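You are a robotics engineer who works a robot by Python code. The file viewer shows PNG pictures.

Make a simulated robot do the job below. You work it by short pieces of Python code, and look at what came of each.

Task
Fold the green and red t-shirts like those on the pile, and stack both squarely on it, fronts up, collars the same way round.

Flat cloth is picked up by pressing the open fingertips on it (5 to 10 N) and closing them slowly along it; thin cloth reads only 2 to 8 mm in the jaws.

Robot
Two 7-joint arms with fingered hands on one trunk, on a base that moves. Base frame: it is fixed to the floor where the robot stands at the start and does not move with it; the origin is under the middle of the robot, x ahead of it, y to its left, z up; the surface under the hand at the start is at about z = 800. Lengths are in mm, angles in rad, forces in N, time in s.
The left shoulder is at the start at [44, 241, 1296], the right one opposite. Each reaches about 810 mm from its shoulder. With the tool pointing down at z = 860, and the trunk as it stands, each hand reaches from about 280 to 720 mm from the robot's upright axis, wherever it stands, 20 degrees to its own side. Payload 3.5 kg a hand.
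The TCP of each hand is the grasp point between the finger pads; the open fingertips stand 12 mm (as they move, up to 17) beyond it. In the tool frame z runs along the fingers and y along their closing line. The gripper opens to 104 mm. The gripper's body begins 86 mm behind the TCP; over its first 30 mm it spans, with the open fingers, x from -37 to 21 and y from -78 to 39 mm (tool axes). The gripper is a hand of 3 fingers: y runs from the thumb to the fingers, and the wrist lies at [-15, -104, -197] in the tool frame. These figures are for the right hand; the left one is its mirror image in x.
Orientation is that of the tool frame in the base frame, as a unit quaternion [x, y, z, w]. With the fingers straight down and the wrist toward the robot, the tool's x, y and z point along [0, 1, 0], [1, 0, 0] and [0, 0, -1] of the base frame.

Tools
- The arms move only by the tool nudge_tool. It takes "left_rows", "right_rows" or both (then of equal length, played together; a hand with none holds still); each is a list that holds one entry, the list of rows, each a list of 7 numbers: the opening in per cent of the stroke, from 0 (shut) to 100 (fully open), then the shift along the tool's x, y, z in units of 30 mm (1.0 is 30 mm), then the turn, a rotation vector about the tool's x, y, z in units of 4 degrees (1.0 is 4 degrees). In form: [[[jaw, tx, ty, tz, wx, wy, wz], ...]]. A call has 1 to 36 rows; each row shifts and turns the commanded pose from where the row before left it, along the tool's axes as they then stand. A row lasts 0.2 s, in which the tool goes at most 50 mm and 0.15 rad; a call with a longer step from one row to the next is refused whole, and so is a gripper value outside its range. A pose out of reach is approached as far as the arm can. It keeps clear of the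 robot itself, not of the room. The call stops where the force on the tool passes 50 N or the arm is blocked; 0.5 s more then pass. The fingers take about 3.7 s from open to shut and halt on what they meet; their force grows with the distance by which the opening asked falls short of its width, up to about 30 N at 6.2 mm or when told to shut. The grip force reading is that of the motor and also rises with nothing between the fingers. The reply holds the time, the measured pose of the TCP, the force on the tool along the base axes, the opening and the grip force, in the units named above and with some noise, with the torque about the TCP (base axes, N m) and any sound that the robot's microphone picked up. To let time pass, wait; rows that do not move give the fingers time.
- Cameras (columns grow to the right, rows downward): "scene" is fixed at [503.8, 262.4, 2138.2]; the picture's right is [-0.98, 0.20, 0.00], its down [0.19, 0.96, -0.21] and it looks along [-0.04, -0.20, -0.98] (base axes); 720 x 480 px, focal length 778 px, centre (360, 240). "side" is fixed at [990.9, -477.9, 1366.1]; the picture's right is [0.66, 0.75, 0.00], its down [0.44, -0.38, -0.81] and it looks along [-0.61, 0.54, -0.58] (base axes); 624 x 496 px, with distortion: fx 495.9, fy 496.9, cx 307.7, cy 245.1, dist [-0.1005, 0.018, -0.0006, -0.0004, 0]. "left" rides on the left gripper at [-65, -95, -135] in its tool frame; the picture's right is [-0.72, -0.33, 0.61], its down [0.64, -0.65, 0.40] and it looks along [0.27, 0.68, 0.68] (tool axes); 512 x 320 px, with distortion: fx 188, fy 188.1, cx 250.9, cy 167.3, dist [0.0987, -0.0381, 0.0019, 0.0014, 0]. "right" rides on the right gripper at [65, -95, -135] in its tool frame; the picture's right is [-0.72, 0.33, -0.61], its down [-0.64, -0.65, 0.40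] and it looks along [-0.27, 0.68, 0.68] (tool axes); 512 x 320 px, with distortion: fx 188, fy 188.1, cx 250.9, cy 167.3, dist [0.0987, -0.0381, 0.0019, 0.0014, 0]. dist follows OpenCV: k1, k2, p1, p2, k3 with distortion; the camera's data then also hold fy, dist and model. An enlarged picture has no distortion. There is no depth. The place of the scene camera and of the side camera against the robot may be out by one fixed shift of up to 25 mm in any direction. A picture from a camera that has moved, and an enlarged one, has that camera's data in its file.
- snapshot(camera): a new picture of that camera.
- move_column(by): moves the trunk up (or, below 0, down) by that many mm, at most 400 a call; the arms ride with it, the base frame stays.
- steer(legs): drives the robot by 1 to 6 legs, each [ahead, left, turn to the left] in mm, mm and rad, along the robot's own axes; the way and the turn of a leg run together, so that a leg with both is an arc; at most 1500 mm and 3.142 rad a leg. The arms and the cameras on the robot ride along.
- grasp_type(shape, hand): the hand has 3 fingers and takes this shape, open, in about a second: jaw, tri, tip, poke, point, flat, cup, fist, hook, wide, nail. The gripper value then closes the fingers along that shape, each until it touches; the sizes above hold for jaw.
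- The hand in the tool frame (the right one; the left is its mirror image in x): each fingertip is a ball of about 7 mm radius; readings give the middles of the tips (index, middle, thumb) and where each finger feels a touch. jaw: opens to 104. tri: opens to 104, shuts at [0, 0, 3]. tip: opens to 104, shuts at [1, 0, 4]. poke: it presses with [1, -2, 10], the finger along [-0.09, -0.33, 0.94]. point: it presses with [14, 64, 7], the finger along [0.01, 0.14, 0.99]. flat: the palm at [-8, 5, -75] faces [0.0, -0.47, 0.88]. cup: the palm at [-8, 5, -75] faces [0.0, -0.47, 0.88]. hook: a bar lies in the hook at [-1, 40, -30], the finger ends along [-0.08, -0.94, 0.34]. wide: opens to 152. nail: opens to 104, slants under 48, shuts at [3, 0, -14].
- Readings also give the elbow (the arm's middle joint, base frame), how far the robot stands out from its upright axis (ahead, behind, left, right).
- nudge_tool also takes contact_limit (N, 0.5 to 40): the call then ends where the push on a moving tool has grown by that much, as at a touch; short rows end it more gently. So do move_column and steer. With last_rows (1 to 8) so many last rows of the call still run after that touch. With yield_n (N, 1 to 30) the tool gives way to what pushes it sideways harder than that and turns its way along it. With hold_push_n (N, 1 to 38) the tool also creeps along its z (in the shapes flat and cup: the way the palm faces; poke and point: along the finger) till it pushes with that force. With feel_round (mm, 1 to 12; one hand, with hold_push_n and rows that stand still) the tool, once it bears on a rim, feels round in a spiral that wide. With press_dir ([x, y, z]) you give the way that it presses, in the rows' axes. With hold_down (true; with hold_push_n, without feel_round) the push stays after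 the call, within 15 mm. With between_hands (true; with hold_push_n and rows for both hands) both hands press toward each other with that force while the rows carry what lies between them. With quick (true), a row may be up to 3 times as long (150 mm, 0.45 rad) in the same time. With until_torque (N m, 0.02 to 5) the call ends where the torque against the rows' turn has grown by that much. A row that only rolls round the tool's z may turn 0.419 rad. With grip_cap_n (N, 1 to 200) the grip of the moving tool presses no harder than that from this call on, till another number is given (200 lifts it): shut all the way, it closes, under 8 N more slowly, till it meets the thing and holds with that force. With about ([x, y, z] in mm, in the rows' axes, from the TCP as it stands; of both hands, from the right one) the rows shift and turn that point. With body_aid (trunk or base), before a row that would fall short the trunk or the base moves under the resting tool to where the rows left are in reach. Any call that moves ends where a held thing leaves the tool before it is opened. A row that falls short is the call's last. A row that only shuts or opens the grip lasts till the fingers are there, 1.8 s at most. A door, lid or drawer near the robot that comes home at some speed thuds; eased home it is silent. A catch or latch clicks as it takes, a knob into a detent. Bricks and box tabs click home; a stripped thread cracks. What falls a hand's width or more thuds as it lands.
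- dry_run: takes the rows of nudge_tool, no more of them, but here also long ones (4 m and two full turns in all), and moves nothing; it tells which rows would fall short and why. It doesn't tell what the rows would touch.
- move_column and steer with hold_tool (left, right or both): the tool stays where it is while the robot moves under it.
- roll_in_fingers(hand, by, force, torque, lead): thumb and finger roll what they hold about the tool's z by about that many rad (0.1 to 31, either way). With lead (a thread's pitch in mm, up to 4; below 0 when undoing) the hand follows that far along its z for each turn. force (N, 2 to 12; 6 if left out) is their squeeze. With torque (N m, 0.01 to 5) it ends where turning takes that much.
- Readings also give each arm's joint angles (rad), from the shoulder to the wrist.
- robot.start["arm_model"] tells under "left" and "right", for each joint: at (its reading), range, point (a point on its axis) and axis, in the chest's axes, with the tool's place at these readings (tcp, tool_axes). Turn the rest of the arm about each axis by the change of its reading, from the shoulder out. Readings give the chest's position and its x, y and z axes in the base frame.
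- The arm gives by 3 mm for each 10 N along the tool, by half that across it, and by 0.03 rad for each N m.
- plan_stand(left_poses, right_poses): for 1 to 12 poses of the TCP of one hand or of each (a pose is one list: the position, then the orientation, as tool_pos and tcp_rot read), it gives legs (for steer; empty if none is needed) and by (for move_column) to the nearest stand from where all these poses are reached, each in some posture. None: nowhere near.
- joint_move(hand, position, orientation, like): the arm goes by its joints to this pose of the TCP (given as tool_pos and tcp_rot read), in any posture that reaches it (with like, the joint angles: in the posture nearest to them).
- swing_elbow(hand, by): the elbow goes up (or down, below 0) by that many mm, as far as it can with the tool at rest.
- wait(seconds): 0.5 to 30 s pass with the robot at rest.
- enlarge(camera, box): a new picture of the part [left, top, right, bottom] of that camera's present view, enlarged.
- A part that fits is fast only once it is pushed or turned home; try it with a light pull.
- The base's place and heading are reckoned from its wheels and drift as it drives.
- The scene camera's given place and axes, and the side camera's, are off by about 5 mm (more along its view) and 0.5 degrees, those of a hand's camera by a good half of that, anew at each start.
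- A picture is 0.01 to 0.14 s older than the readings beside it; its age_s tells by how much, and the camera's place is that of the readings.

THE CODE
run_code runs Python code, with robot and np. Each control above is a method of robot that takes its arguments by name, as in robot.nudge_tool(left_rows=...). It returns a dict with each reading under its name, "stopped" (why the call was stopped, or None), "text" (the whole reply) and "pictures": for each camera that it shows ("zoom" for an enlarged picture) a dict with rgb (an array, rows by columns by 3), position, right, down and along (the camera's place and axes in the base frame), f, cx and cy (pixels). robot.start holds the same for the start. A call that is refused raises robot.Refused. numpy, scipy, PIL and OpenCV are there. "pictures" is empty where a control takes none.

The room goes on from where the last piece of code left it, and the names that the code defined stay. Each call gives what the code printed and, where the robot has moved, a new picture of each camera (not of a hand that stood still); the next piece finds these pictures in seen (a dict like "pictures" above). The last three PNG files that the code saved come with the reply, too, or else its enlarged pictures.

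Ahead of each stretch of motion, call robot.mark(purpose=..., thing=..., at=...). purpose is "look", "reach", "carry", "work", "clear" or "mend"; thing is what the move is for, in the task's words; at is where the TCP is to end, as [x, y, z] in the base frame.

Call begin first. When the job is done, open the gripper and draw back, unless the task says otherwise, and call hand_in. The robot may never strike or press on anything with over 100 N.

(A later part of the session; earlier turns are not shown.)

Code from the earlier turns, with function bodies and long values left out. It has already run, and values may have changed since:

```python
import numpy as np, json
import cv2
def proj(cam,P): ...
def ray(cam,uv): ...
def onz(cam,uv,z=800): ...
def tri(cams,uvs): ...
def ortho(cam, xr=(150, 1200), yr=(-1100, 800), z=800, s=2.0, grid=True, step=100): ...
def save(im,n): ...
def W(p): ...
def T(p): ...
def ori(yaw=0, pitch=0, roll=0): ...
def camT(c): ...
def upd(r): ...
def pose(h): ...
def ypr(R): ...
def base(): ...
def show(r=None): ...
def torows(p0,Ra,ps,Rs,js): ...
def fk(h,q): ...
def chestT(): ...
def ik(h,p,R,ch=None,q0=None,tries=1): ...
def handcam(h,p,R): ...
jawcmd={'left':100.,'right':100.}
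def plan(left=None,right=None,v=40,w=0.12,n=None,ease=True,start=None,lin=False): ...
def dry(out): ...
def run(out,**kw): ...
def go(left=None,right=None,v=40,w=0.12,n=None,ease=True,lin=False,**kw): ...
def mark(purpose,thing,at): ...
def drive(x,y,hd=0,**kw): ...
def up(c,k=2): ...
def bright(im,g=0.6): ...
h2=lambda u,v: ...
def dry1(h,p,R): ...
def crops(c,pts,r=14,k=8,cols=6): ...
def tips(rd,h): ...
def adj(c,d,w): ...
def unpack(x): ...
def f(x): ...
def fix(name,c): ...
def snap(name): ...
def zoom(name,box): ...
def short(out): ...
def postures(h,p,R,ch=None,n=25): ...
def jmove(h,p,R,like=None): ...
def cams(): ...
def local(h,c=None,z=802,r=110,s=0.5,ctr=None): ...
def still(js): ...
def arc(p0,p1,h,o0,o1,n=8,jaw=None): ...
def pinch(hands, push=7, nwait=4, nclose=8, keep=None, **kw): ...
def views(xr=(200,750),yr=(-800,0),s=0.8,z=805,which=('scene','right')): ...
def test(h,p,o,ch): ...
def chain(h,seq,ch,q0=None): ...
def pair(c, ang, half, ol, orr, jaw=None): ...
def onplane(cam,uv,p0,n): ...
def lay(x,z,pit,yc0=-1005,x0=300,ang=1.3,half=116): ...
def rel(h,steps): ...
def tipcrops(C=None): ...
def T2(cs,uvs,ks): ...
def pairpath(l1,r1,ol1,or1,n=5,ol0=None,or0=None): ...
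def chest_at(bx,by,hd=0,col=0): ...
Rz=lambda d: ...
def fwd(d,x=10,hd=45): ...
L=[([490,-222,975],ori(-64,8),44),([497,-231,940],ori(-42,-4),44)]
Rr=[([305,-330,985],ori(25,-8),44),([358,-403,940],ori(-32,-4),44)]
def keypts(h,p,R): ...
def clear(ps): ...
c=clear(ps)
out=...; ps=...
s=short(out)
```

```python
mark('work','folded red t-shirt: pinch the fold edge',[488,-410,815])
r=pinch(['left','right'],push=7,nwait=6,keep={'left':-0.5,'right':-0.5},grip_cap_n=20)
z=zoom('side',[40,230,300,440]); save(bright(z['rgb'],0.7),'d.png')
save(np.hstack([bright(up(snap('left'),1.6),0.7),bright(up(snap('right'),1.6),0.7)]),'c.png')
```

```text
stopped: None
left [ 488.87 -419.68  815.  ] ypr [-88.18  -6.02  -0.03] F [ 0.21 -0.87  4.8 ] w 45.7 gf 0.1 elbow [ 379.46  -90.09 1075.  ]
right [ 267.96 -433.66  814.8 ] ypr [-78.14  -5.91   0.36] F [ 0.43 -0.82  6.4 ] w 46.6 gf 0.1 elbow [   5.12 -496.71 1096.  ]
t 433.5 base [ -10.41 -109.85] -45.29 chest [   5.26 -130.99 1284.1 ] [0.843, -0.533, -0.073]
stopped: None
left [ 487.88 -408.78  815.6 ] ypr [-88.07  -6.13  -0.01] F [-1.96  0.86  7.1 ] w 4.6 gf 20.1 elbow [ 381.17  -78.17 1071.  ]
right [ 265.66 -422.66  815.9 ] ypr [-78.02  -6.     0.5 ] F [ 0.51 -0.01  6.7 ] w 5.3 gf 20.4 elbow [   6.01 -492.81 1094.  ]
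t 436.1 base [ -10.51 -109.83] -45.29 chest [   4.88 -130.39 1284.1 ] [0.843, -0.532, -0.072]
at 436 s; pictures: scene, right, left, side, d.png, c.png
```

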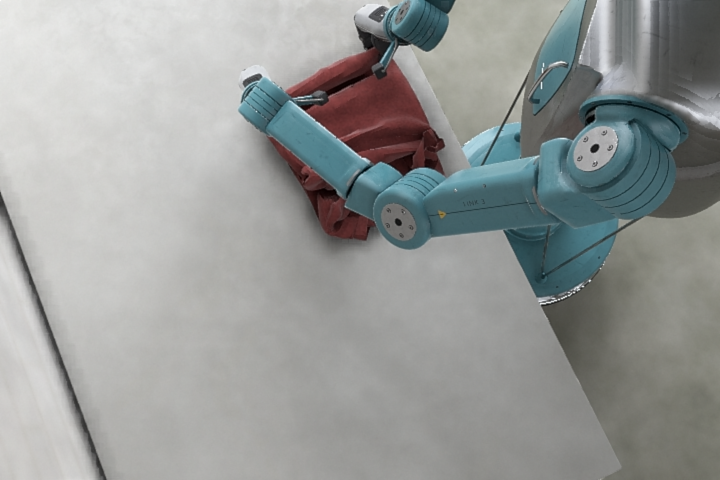

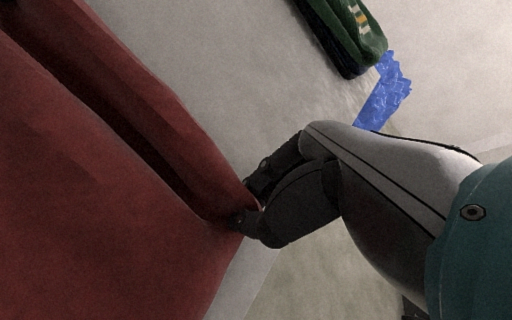

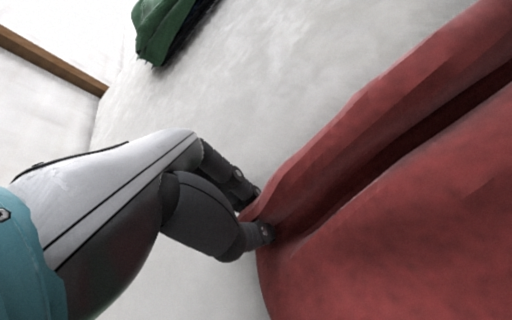

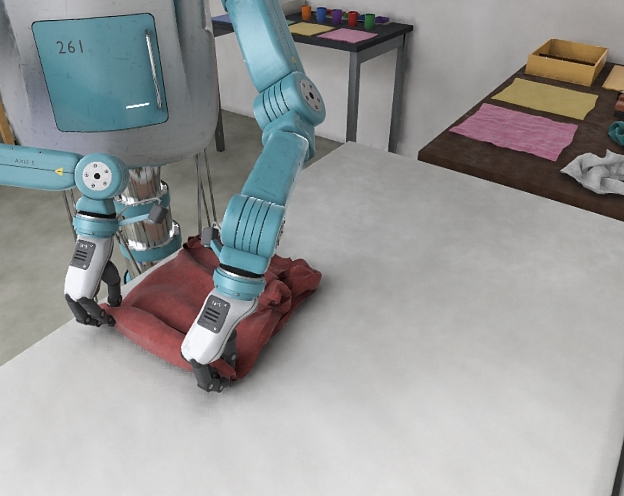

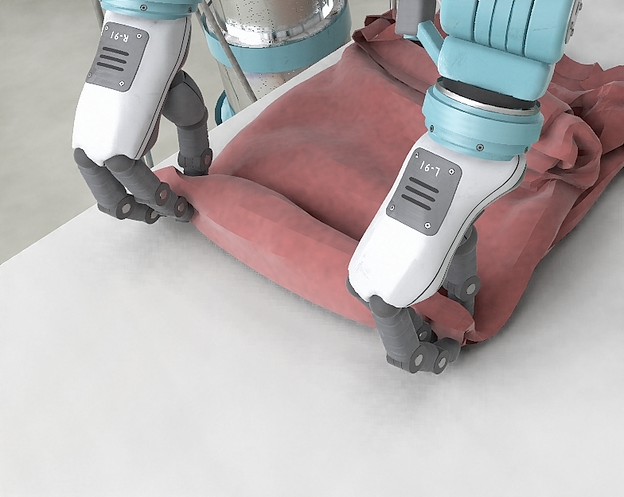

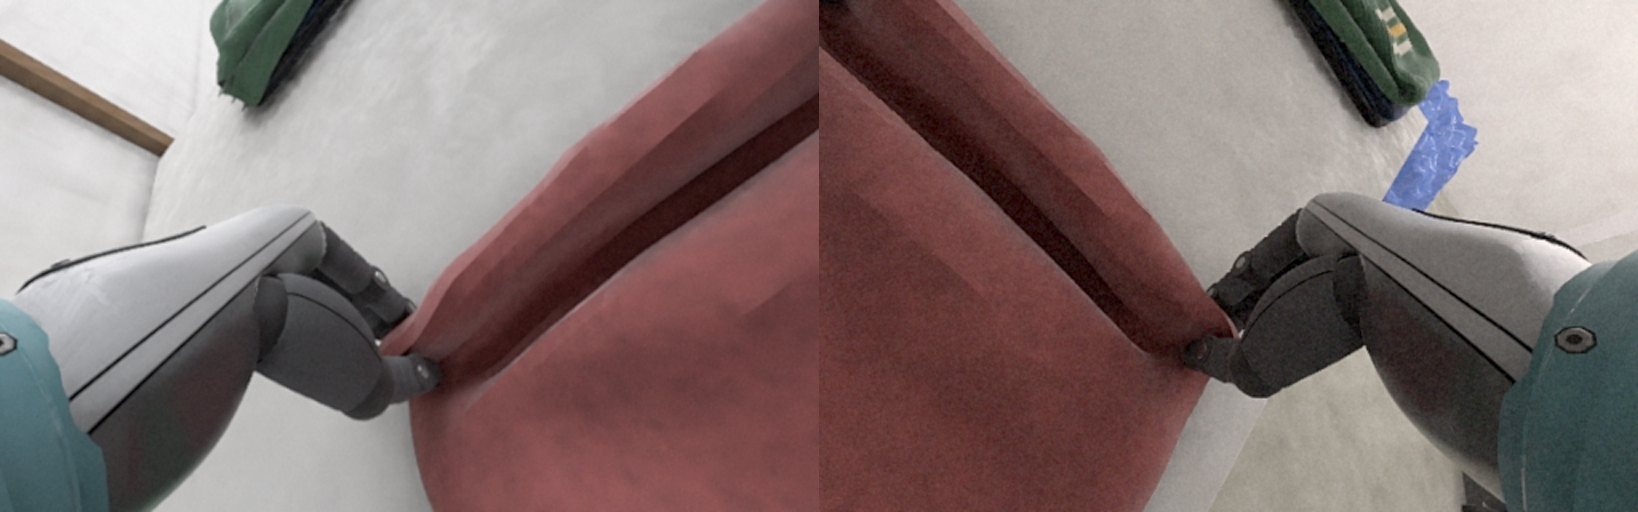

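```python
mark('carry','folded red t-shirt',[440,-404,1225])
pl,pr=pose('left')[0],pose('right')[0]
HALF=np.linalg.norm(pl-pr)/2;print(HALF)
L=[(pl+[0,2,40],ori(-88,-5),0),(pl+[-1,20,190],ori(-88,0),0)]
Rr=[(pr+[0,2,40],ori(-78,-5),0),(pr+[-1,20,190],ori(-78,0),0)]
out,ps=plan(left=L,right=Rr,v=16)
s=short(out);print(s,min(clear(ps)))
if 'fall short' not in s:
    r=run(out); show(r)
    z=zoom('side',[20,120,380,440]); save(bright(z['rgb'],0.7),'d.png')
    save(np.hstack([bright(up(snap('left'),1.6),0.7),bright(up(snap('right'),1.6),0.7)]),'c.png')
```

```text
111.32899442642959
every row is in reach 108
stopped: None
left [ 487.96 -387.87 1001.6 ] ypr [-87.85  -0.     0.  ] F [-0.91 -0.41 -0.4 ] w 0.0 gf 20.1 elbow [ 425.85  -30.96 1101.  ]
right [ 265.39 -402.8  1002.6 ] ypr [-77.96  -0.24  -0.53] F [ 0.2  -0.46 -1.4 ] w 0.0 gf 20.2 elbow [  60.25 -524.74 1224.  ]
t 440.0 base [ -10.41 -109.85] -45.29 chest [   6.07 -131.48 1284.6 ] [0.843, -0.533, -0.073]
at 440 s; pictures: scene, right, left, side, d.png, c.png
```

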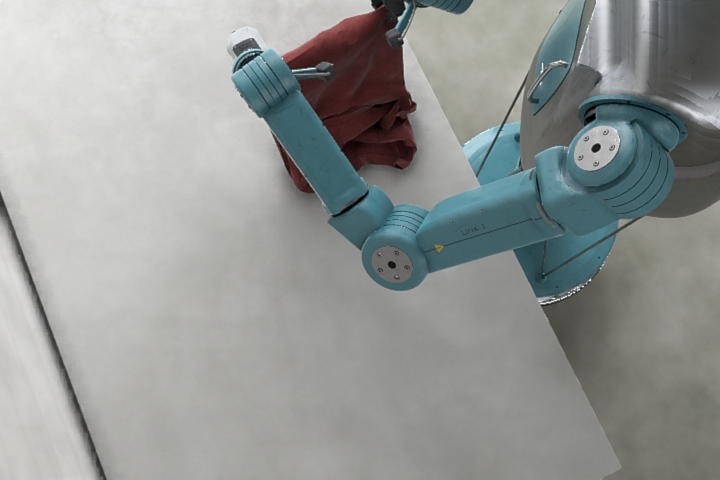

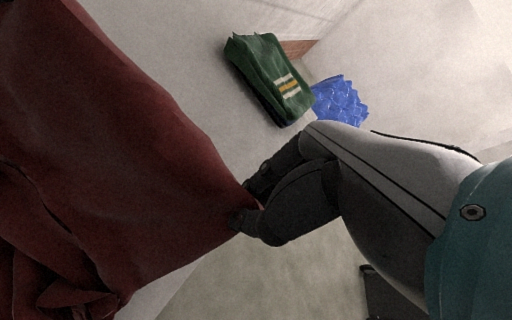

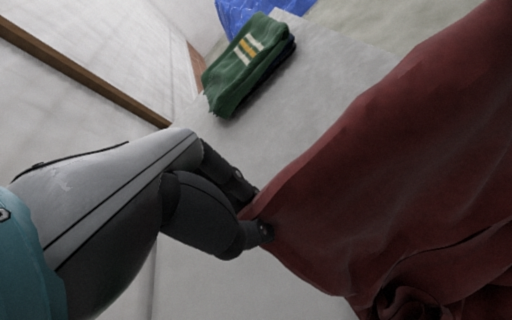

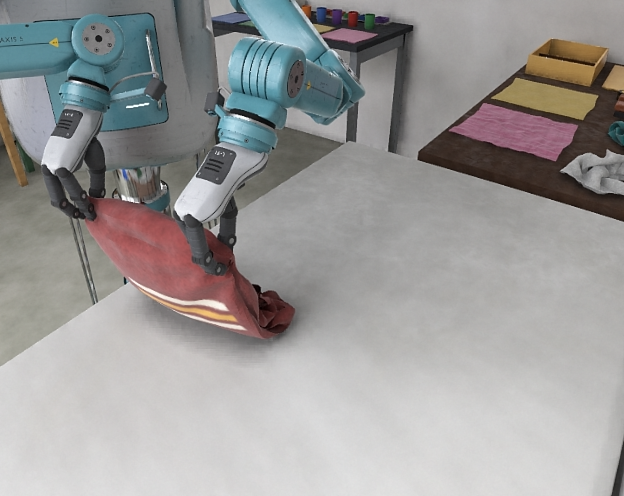

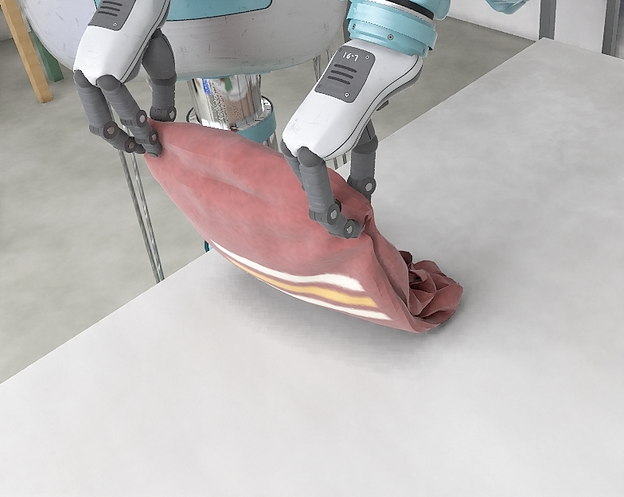

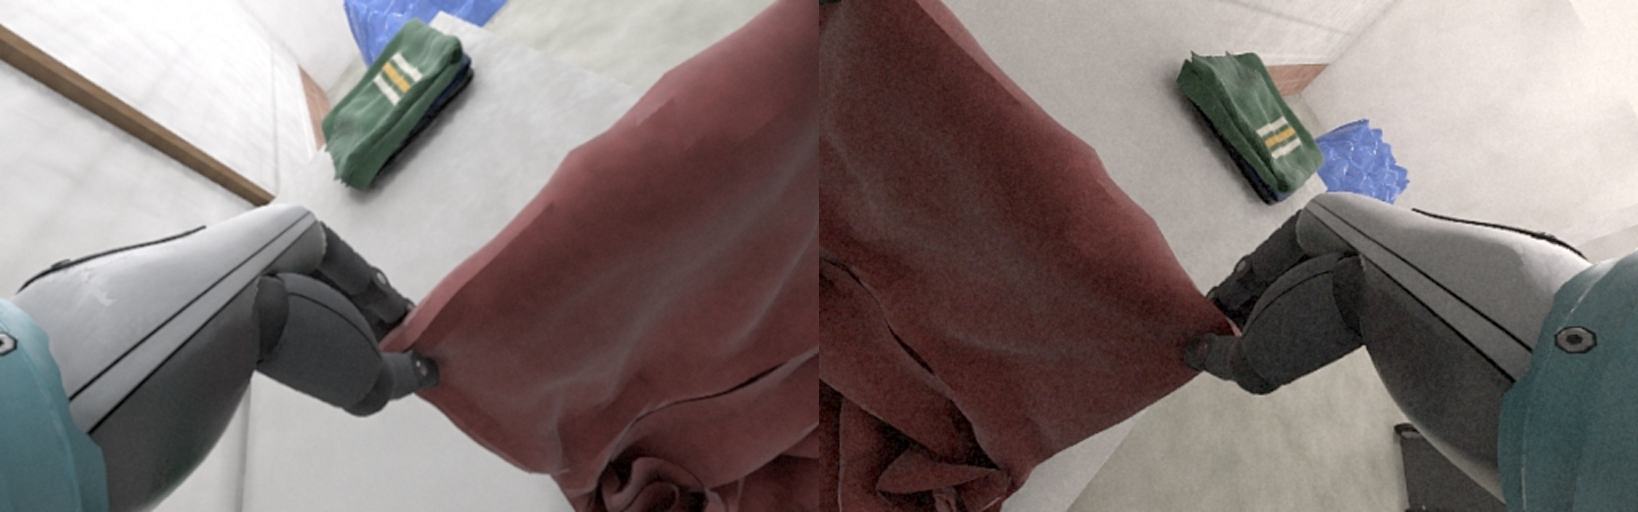

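```python
pl,pr=pose('left')[0],pose('right')[0]
c0=(pl+pr)/2
P1=pair([c0[0],c0[1]+2,1110],-86.3,HALF,(-2,4),(8,4),0)
P2=pair([c0[0],c0[1]-8,1225],-86.3,HALF,(-2,8),(8,8),0)
out,ps=plan(left=[P1[0],P2[0]],right=[P1[1],P2[1]],v=16)
s=short(out);print(s,min(clear(ps)))
if 'fall short' not in s:
    r=run(out); show(r)
    z=zoom('side',[0,0,400,400]); save(bright(z['rgb'],0.7),'d.png')
    save(np.hstack([bright(up(snap('left'),1.6),0.7),bright(up(snap('right'),1.6),0.7)]),'c.png')
```

```text
every row is in reach 109
stopped: None
left [ 487.61 -396.1  1224.7 ] ypr [-88.51   8.06  -0.21] F [-0.65 -0.16 -0.7 ] w 0.0 gf 19.9 elbow [ 463.17  -78.5  1199.  ]
right [ 265.35 -409.67 1224.9 ] ypr [-78.26   8.37   0.17] F [-0.09 -0.39 -1.2 ] w 0.0 gf 19.4 elbow [  29.45 -475.61 1466.  ]
t 447.1 base [ -10.41 -109.85] -45.29 chest [   6.07 -131.48 1283.6 ] [0.843, -0.532, -0.074]
at 447 s; pictures: scene, right, left, side, d.png, c.png
```

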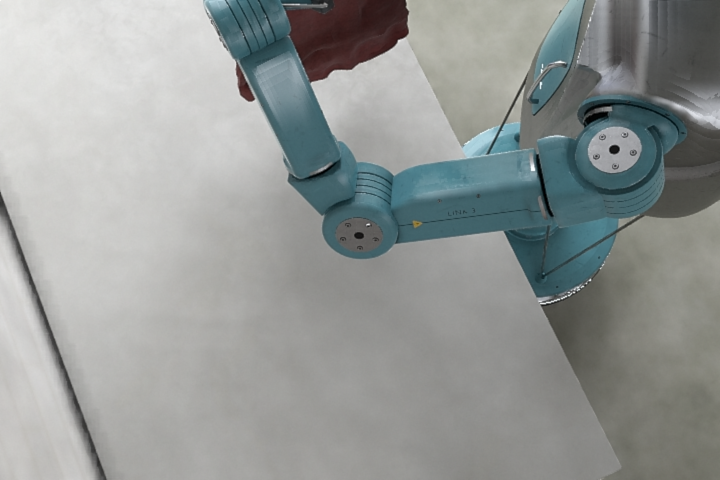

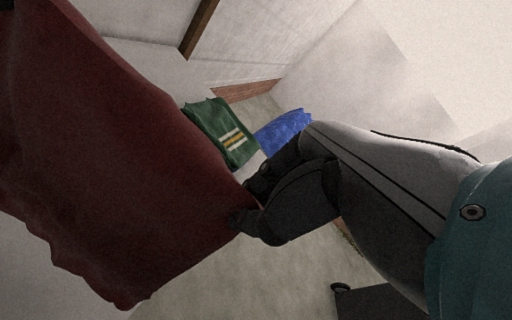

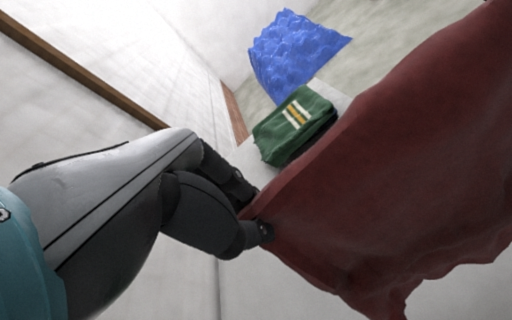

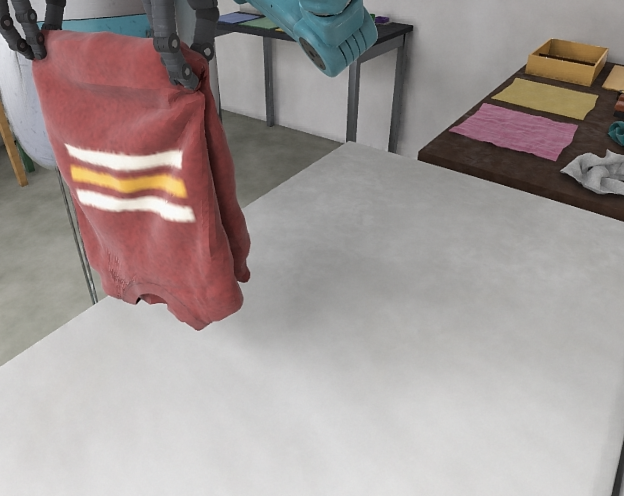

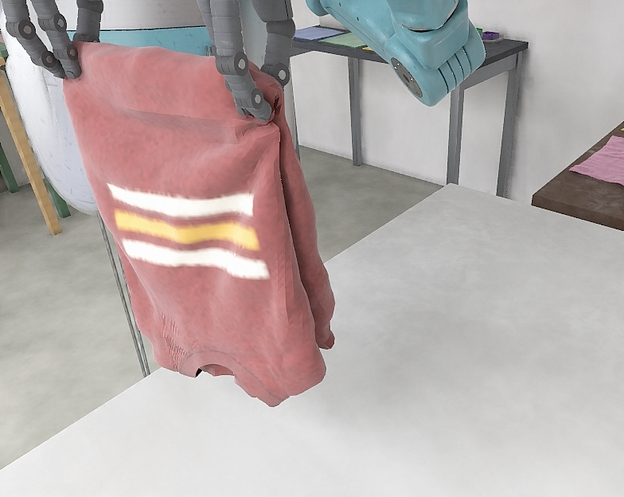

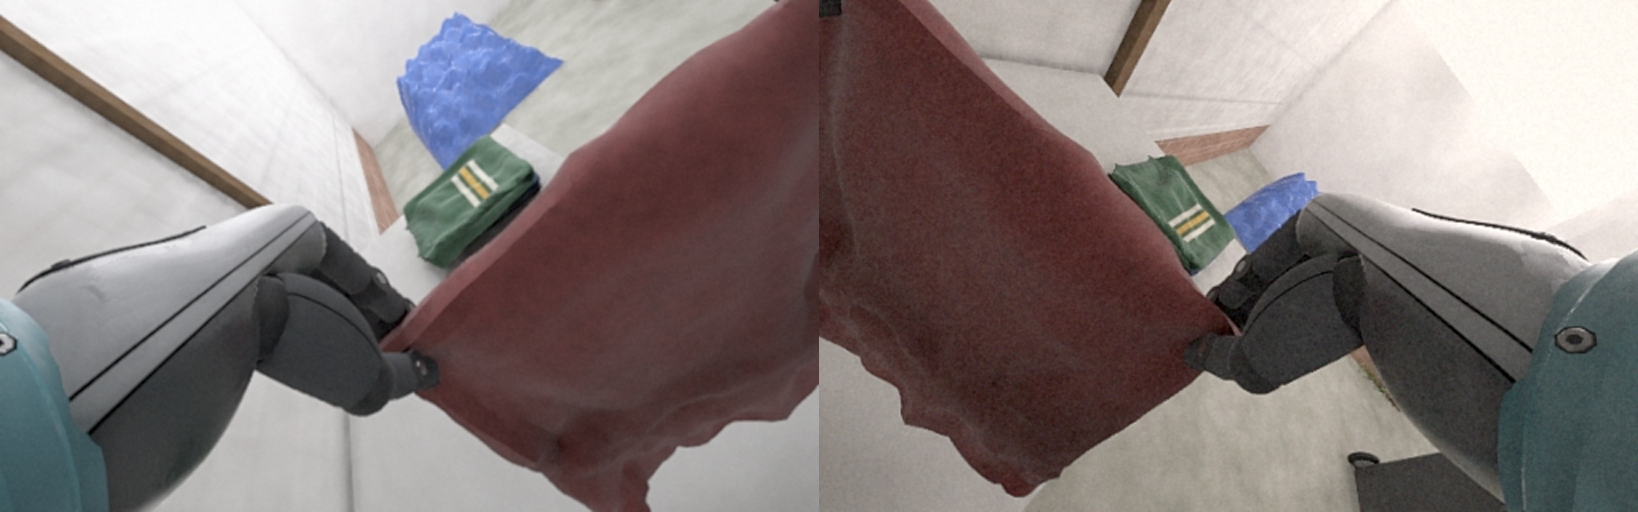

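```python
sd=snap('side');cl=snap('left');cr=snap('right');sc=snap('scene')
pl,pr=pose('left')[0],pose('right')[0]
def onplane(cam,uv,p0,n):
    d=ray(cam,np.array(uv,float));return cam['position']+d*((p0-cam['position'])@n/(d@n))
u=(pl-pr)/np.linalg.norm(pl-pr);n=np.array([u[1],-u[0],0]);mid=(pl+pr)/2
print('n',n,'proj TCPs',proj(sd,np.array([pl+[10,8,0],pr+[10,8,0]])))
for off in(0,15):
  for nm,uv in dict(tipL=(198,330),tipR=(104,295),shL=(241,306),neck=(150,293),hemL=(246,281),topL=(205,62),topR=(42,30),stripeL=(188,187),stripeR=(72,172)).items():
    p=onplane(sd,uv,mid+[10,8,0]+n*(off if nm!='hemL' else off-35),n)-[10,8,0];print(off,nm,'lat %.0f'%((p-mid)@u),'drop %.0f'%(mid[2]-p[2]))
save(np.hstack([bright(ortho(c_,(200,750),(-1250,-750),z=862,s=1.0,step=50),0.7) for c_ in (cl,cr)]),'a.png')
```

```text
n [ 0.06 -1.    0.  ] proj TCPs [[174.27  76.21]
 [ 36.13  48.26]]
0 tipL lat 85 drop 338
0 tipR lat -120 drop 376
0 shL lat 166 drop 255
0 neck lat 0 drop 314
0 hemL lat 146 drop 251
0 topL lat 152 drop -18
0 topR lat -89 drop -22
0 stripeL lat 108 drop 116
0 stripeR lat -107 drop 157
15 tipL lat 103 drop 316
15 tipR lat -93 drop 352
15 shL lat 180 drop 236
15 neck lat 22 drop 293
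15 hemL lat 159 drop 234
15 topL lat 166 drop -24
15 topR lat -63 drop -28
15 stripeL lat 125 drop 104
15 stripeR lat -81 drop 143
at 448 s; pictures: a.png
```

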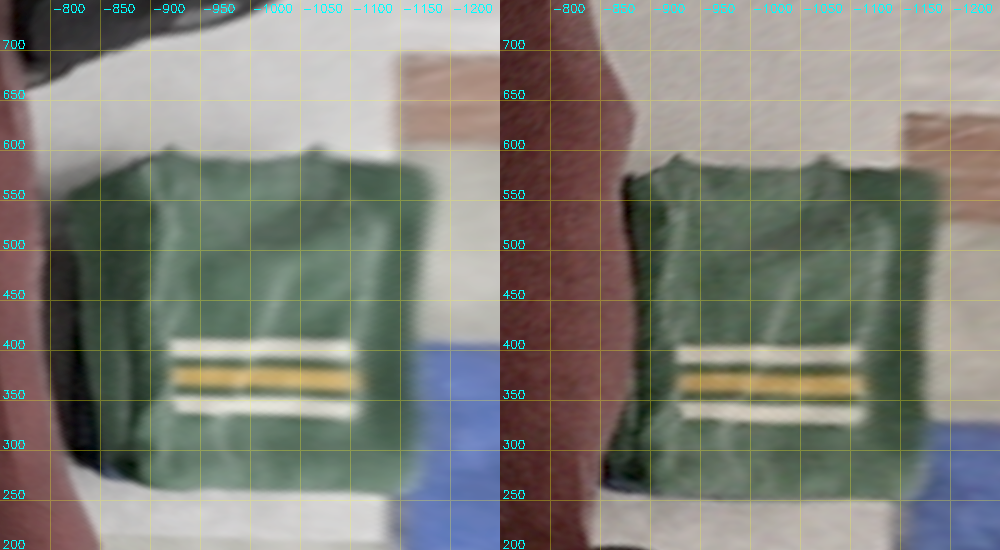

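```python
save(np.hstack([bright(ortho(c_,(100,1050),(-1300,-300),z=799,s=1.5,step=100),0.7) for c_ in (cl,cr)]),'a.png')
zl=zoom('left',[240,70,360,190]);zr=zoom('right',[165,75,285,195])
save(np.hstack([bright(zl['rgb'],0.7),bright(zr['rgb'],0.7)]),'b.png');print(zl['rgb'].shape)
```

```text
(320, 512, 3)
at 448 s; pictures: a.png, b.png
```

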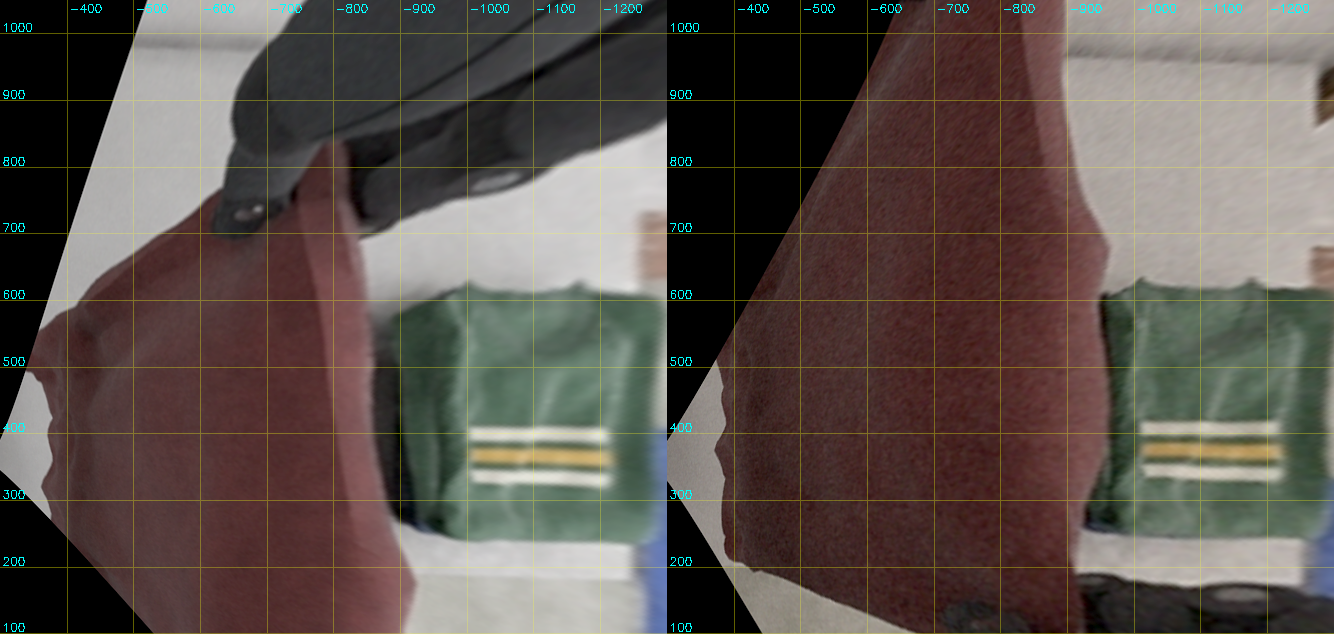

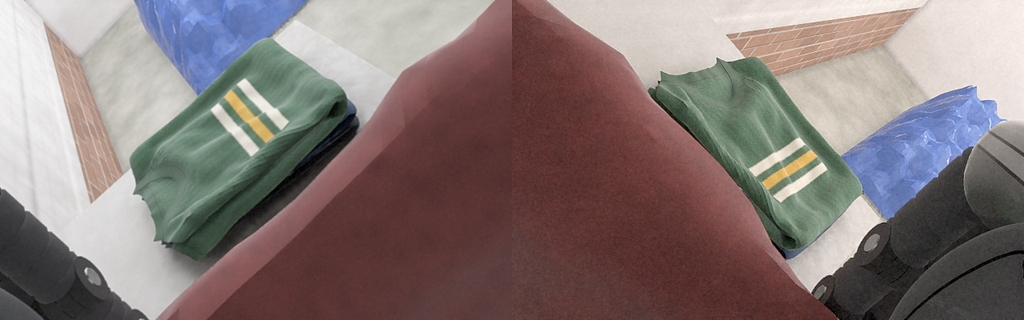

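```python
b=base();hd=np.degrees(b[2])
pl,pr=pose('left')[0],pose('right')[0];c0=(pl+pr)/2
c1=np.r_[b[:2]+530*np.array([np.cos(b[2]),np.sin(b[2])]),1252]
Ls=[];Rs=[]
for k in range(1,6):
    s_=k/5;P=pair(c0*(1-s_)+c1*s_,-86.3*(1-s_)+hd*s_,HALF,(-2,8-4*s_),(8,8-4*s_),0);Ls.append(P[0]);Rs.append(P[1])
out,ps=plan(left=Ls,right=Rs,v=16,w=0.055)
s=short(out);print(len(out['left']),s,min(clear(ps)))
if 'fall short' not in s:
    mark('carry','folded red t-shirt',[458,-900,1252])
    r=run(out); show(r)
    z=zoom('side',[0,0,400,400]); save(bright(z['rgb'],0.7),'d.png')
```

```text
16 every row is in reach 112
stopped: None
left [ 441.53 -407.8  1252.  ] ypr [-47.32   4.    -0.03] F [-0.28 -0.76 -0.7 ] w 0.0 gf 20.0 elbow [ 462.31 -109.08 1270.  ]
right [ 282.9  -564.92 1251.8 ] ypr [-37.4    3.94  -0.22] F [ 0.25  0.66 -1.  ] w 0.0 gf 20.4 elbow [ -87.86 -580.04 1417.  ]
t 451.7 base [ -10.51 -109.83] -45.29 chest [   5.65 -131.08 1285.8 ] [0.843, -0.533, -0.072]
at 452 s; pictures: scene, right, left, side, d.png
```

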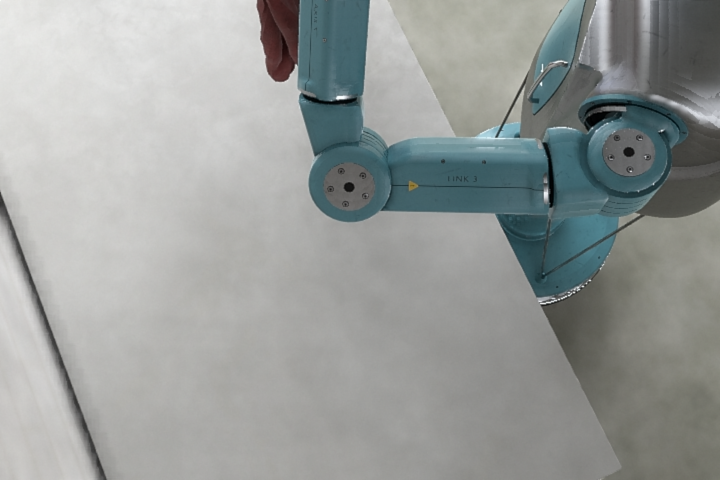

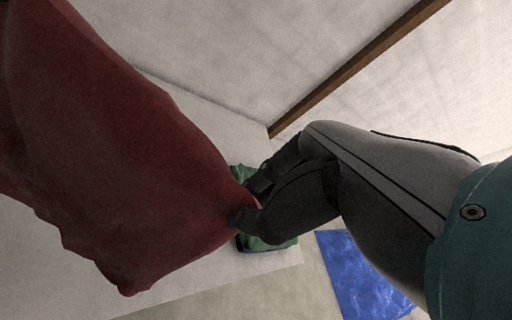

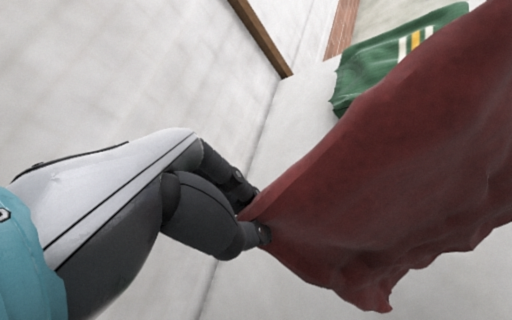

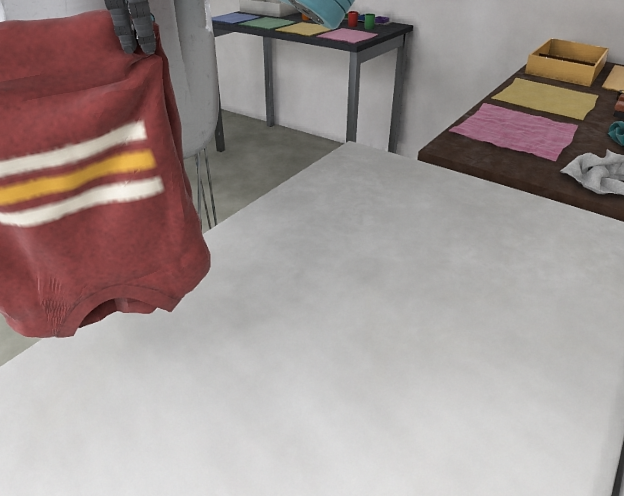

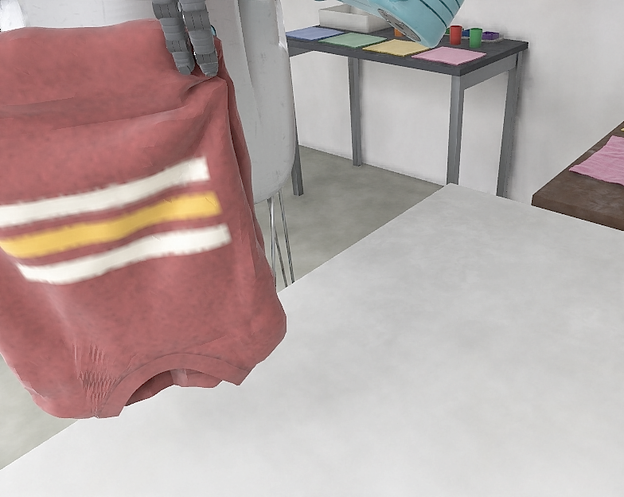

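```python
sd=snap('side');cl=snap('left');cr=snap('right')
pl,pr=pose('left')[0],pose('right')[0]
u=(pl-pr)/np.linalg.norm(pl-pr);n=np.array([u[1],-u[0],0]);mid=(pl+pr)/2
def front(cam,off,shift=(0,0,0),mid=mid,u=u,n=n):
    a=np.arange(-220,220,1.0);d=np.arange(-60,420,1.0);D,A=np.meshgrid(d,a,indexing='ij')
    P=mid+np.array(shift)+n*off+A[...,None]*u+D[...,None]*np.array([0,0,-1.])
    uv=proj(cam,P).astype(np.float32);im=bright(cv2.remap(np.ascontiguousarray(cam['rgb']),uv[...,0],uv[...,1],cv2.INTER_CUBIC),0.7);ov=im.copy()
    for x in range(-200,220,50): cv2.line(ov,(x+220,0),(x+220,480),(255,255,0),1)
    for y in range(0,420,50): cv2.line(ov,(0,y+60),(440,y+60),(255,255,0),1)
    im=cv2.addWeighted(im,.75,ov,.25,0)
    for x in range(-200,220,50): cv2.putText(im,str(x),(x+222,12),0,.38,(0,255,255),1)
    for y in range(0,420,50): cv2.putText(im,str(y),(2,y+58),0,.38,(0,255,255),1)
    return im
save(np.hstack([front(sd,10,(10,8,0)),front(cl,-10),front(cr,-10)]),'a.png')
```

```text
at 452 s; pictures: a.png
```

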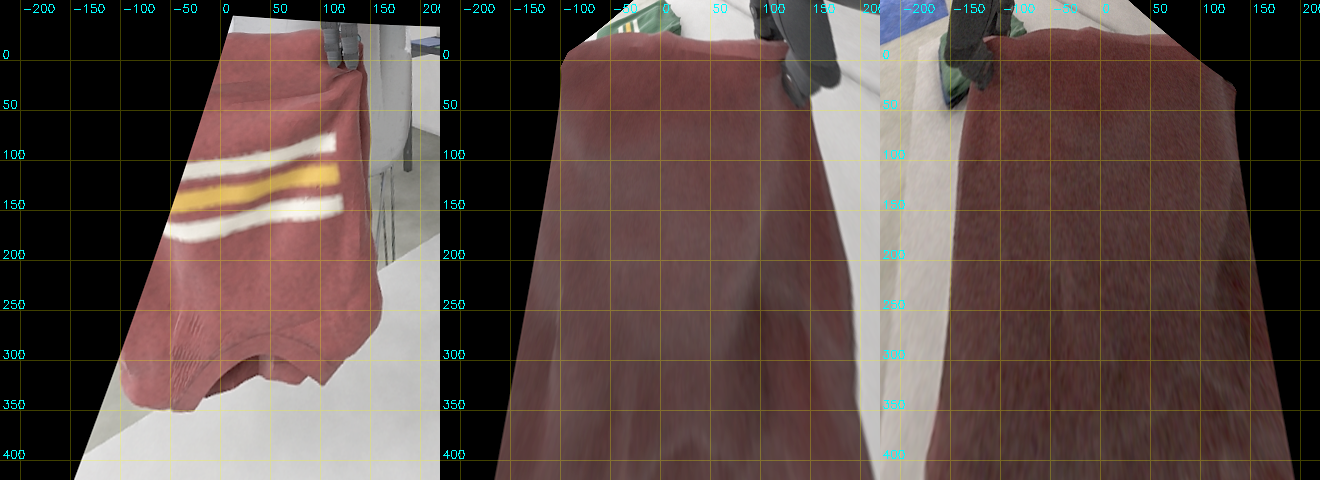

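```python
r=drive(-72,-1012,-1); show(r)
cl=snap('left');cr=snap('right')
save(np.hstack([bright(ortho(c_,(130,750),(-1300,-720),z=862,s=1.0,step=50),0.7) for c_ in (cl,cr)]),'a.png')
save(np.hstack([bright(up(cl,1.6),0.7),bright(up(cr,1.6),0.7)]),'c.png')
```

```text
stopped: None
left [ 442.94 -926.02 1251.9 ] ypr [-4.07  3.98 -0.06] F [ 0.2  -1.38 -0.6 ] w 0.0 gf 20.1 elbow [ 253.04 -695.14 1270.1 ]
right [  434.55 -1149.19  1252.2 ] ypr [ 5.74  3.92 -0.15] F [-0.39  1.42 -0.7 ] w 0.0 gf 19.7 elbow [  175.22 -1414.85  1417.  ]
t 457.4 base [  -88.01 -1023.21] -2.03 chest [  -64.05 -1022.96  1285.8 ] [0.979, 0.189, -0.072]
at 458 s; pictures: scene, right, left, side, a.png, c.png
```

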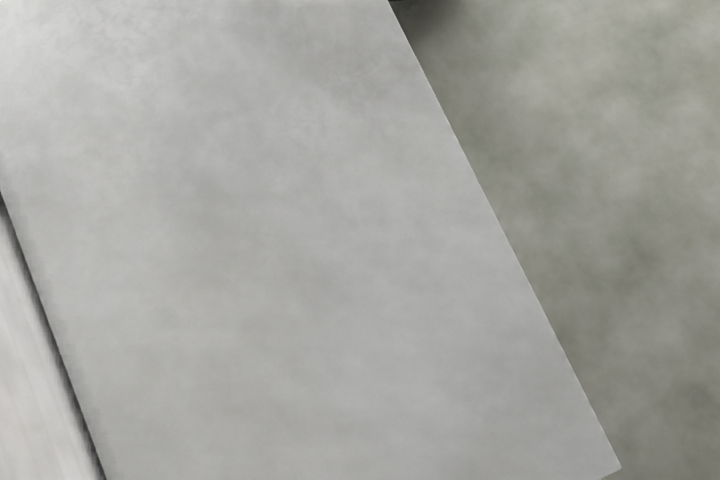

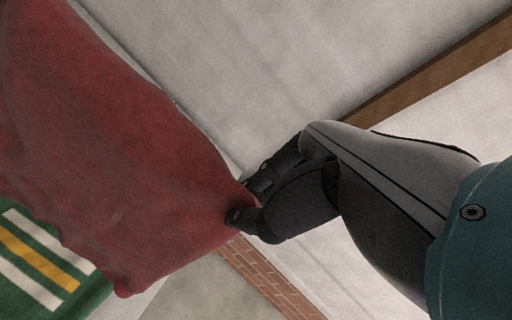

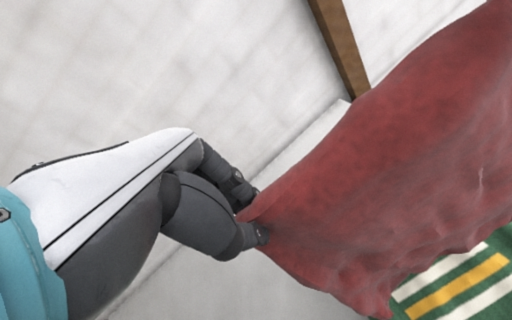

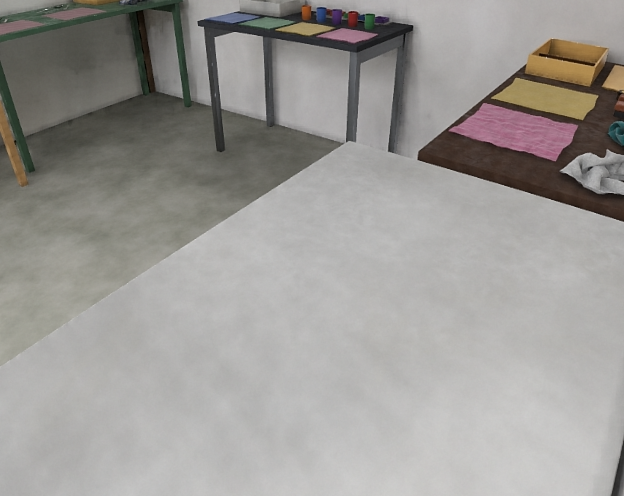

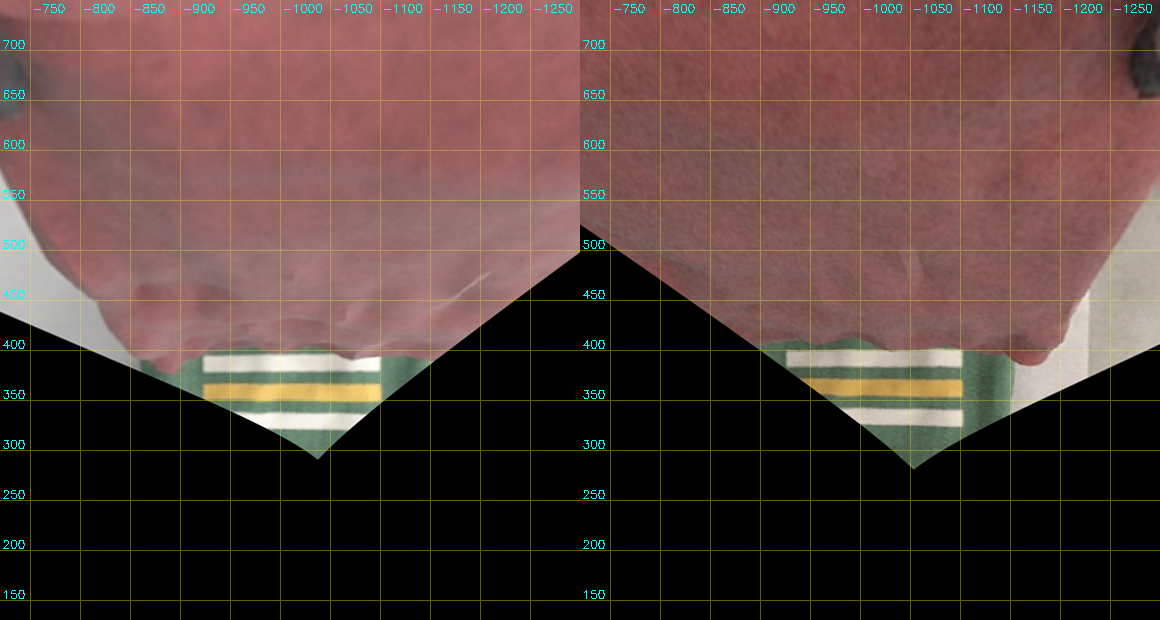

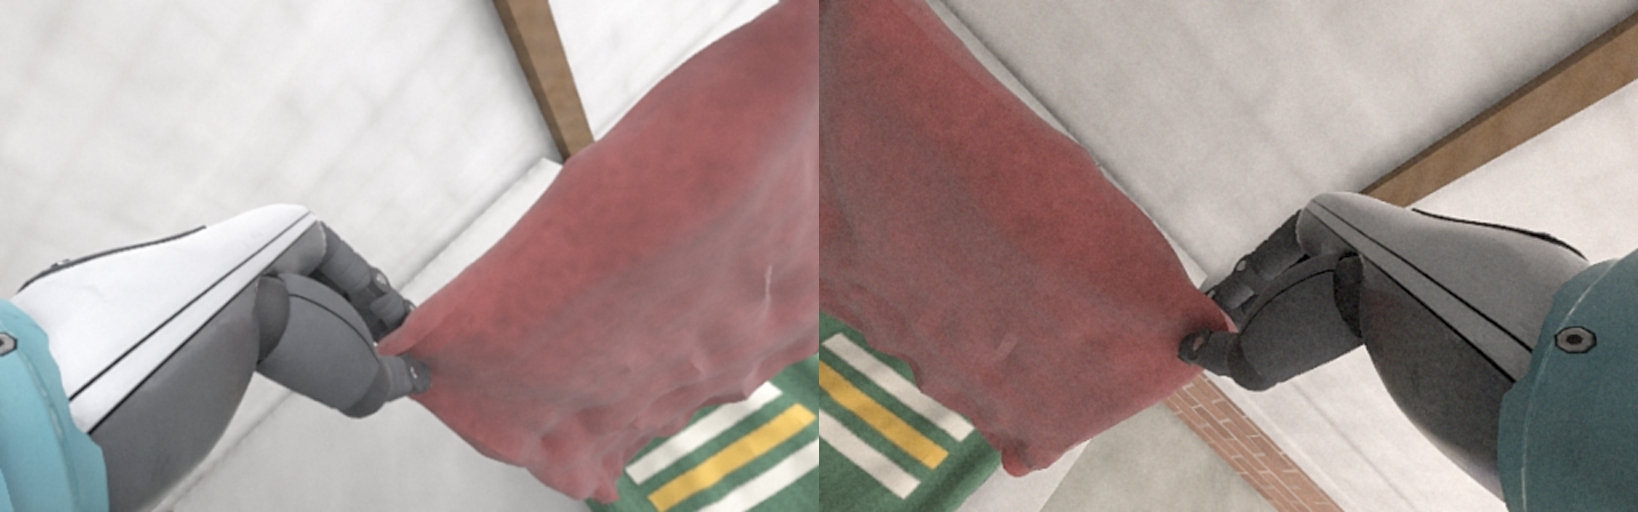

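```python
def lay2(x,z,pit,dy=0,yc0=-1008,x0=270,ang=-5.3):
    return pair([x,yc0+dy+(x-x0)*np.tan(np.radians(ang)),z],ang,HALF,(-2,pit),(8,pit),0)
seq=[(560,1252,4),(610,1245,16),(660,1220,24),(658,1182,24),(603,1167,22),(553,1144,20),(493,1094,20),(425,1025,26),(356,953,33),(307,906,40),(270,888,45)]
P=[lay2(*a) for a in seq]
out,ps=plan(left=[p[0] for p in P],right=[p[1] for p in P],v=30,w=0.1)
print(len(out['left']),short(out),min(clear(ps)))
out,ps=plan(left=[P[0][0]],right=[P[0][1]],v=16)
r=run(out); show(r)
cl=snap('left');cr=snap('right')
save(np.hstack([bright(ortho(c_,(130,750),(-1300,-720),z=858,s=1.0,step=50),0.7) for c_ in (cl,cr)]),'a.png')
save(np.hstack([bright(up(cl,1.6),0.7),bright(up(cr,1.6),0.7)]),'c.png')
```

```text
29 every row is in reach 111
stopped: None
left [ 570.57 -923.79 1251.4 ] ypr [-7.09  4.07  0.28] F [-0.04 -1.53 -0.2 ] w 0.0 gf 19.8 elbow [ 263.68 -742.72 1304.  ]
right [  550.03 -1147.15  1251.2 ] ypr [ 2.71  3.99 -0.14] F [-0.08  1.45 -0.8 ] w 0.0 gf 19.6 elbow [  218.64 -1341.81  1396.1 ]
t 462.2 base [  -87.9  -1023.65] -2.03 chest [  -63.66 -1024.39  1285.2 ] [0.979, 0.189, -0.073]
at 462 s; pictures: scene, right, left, side, a.png, c.png
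```

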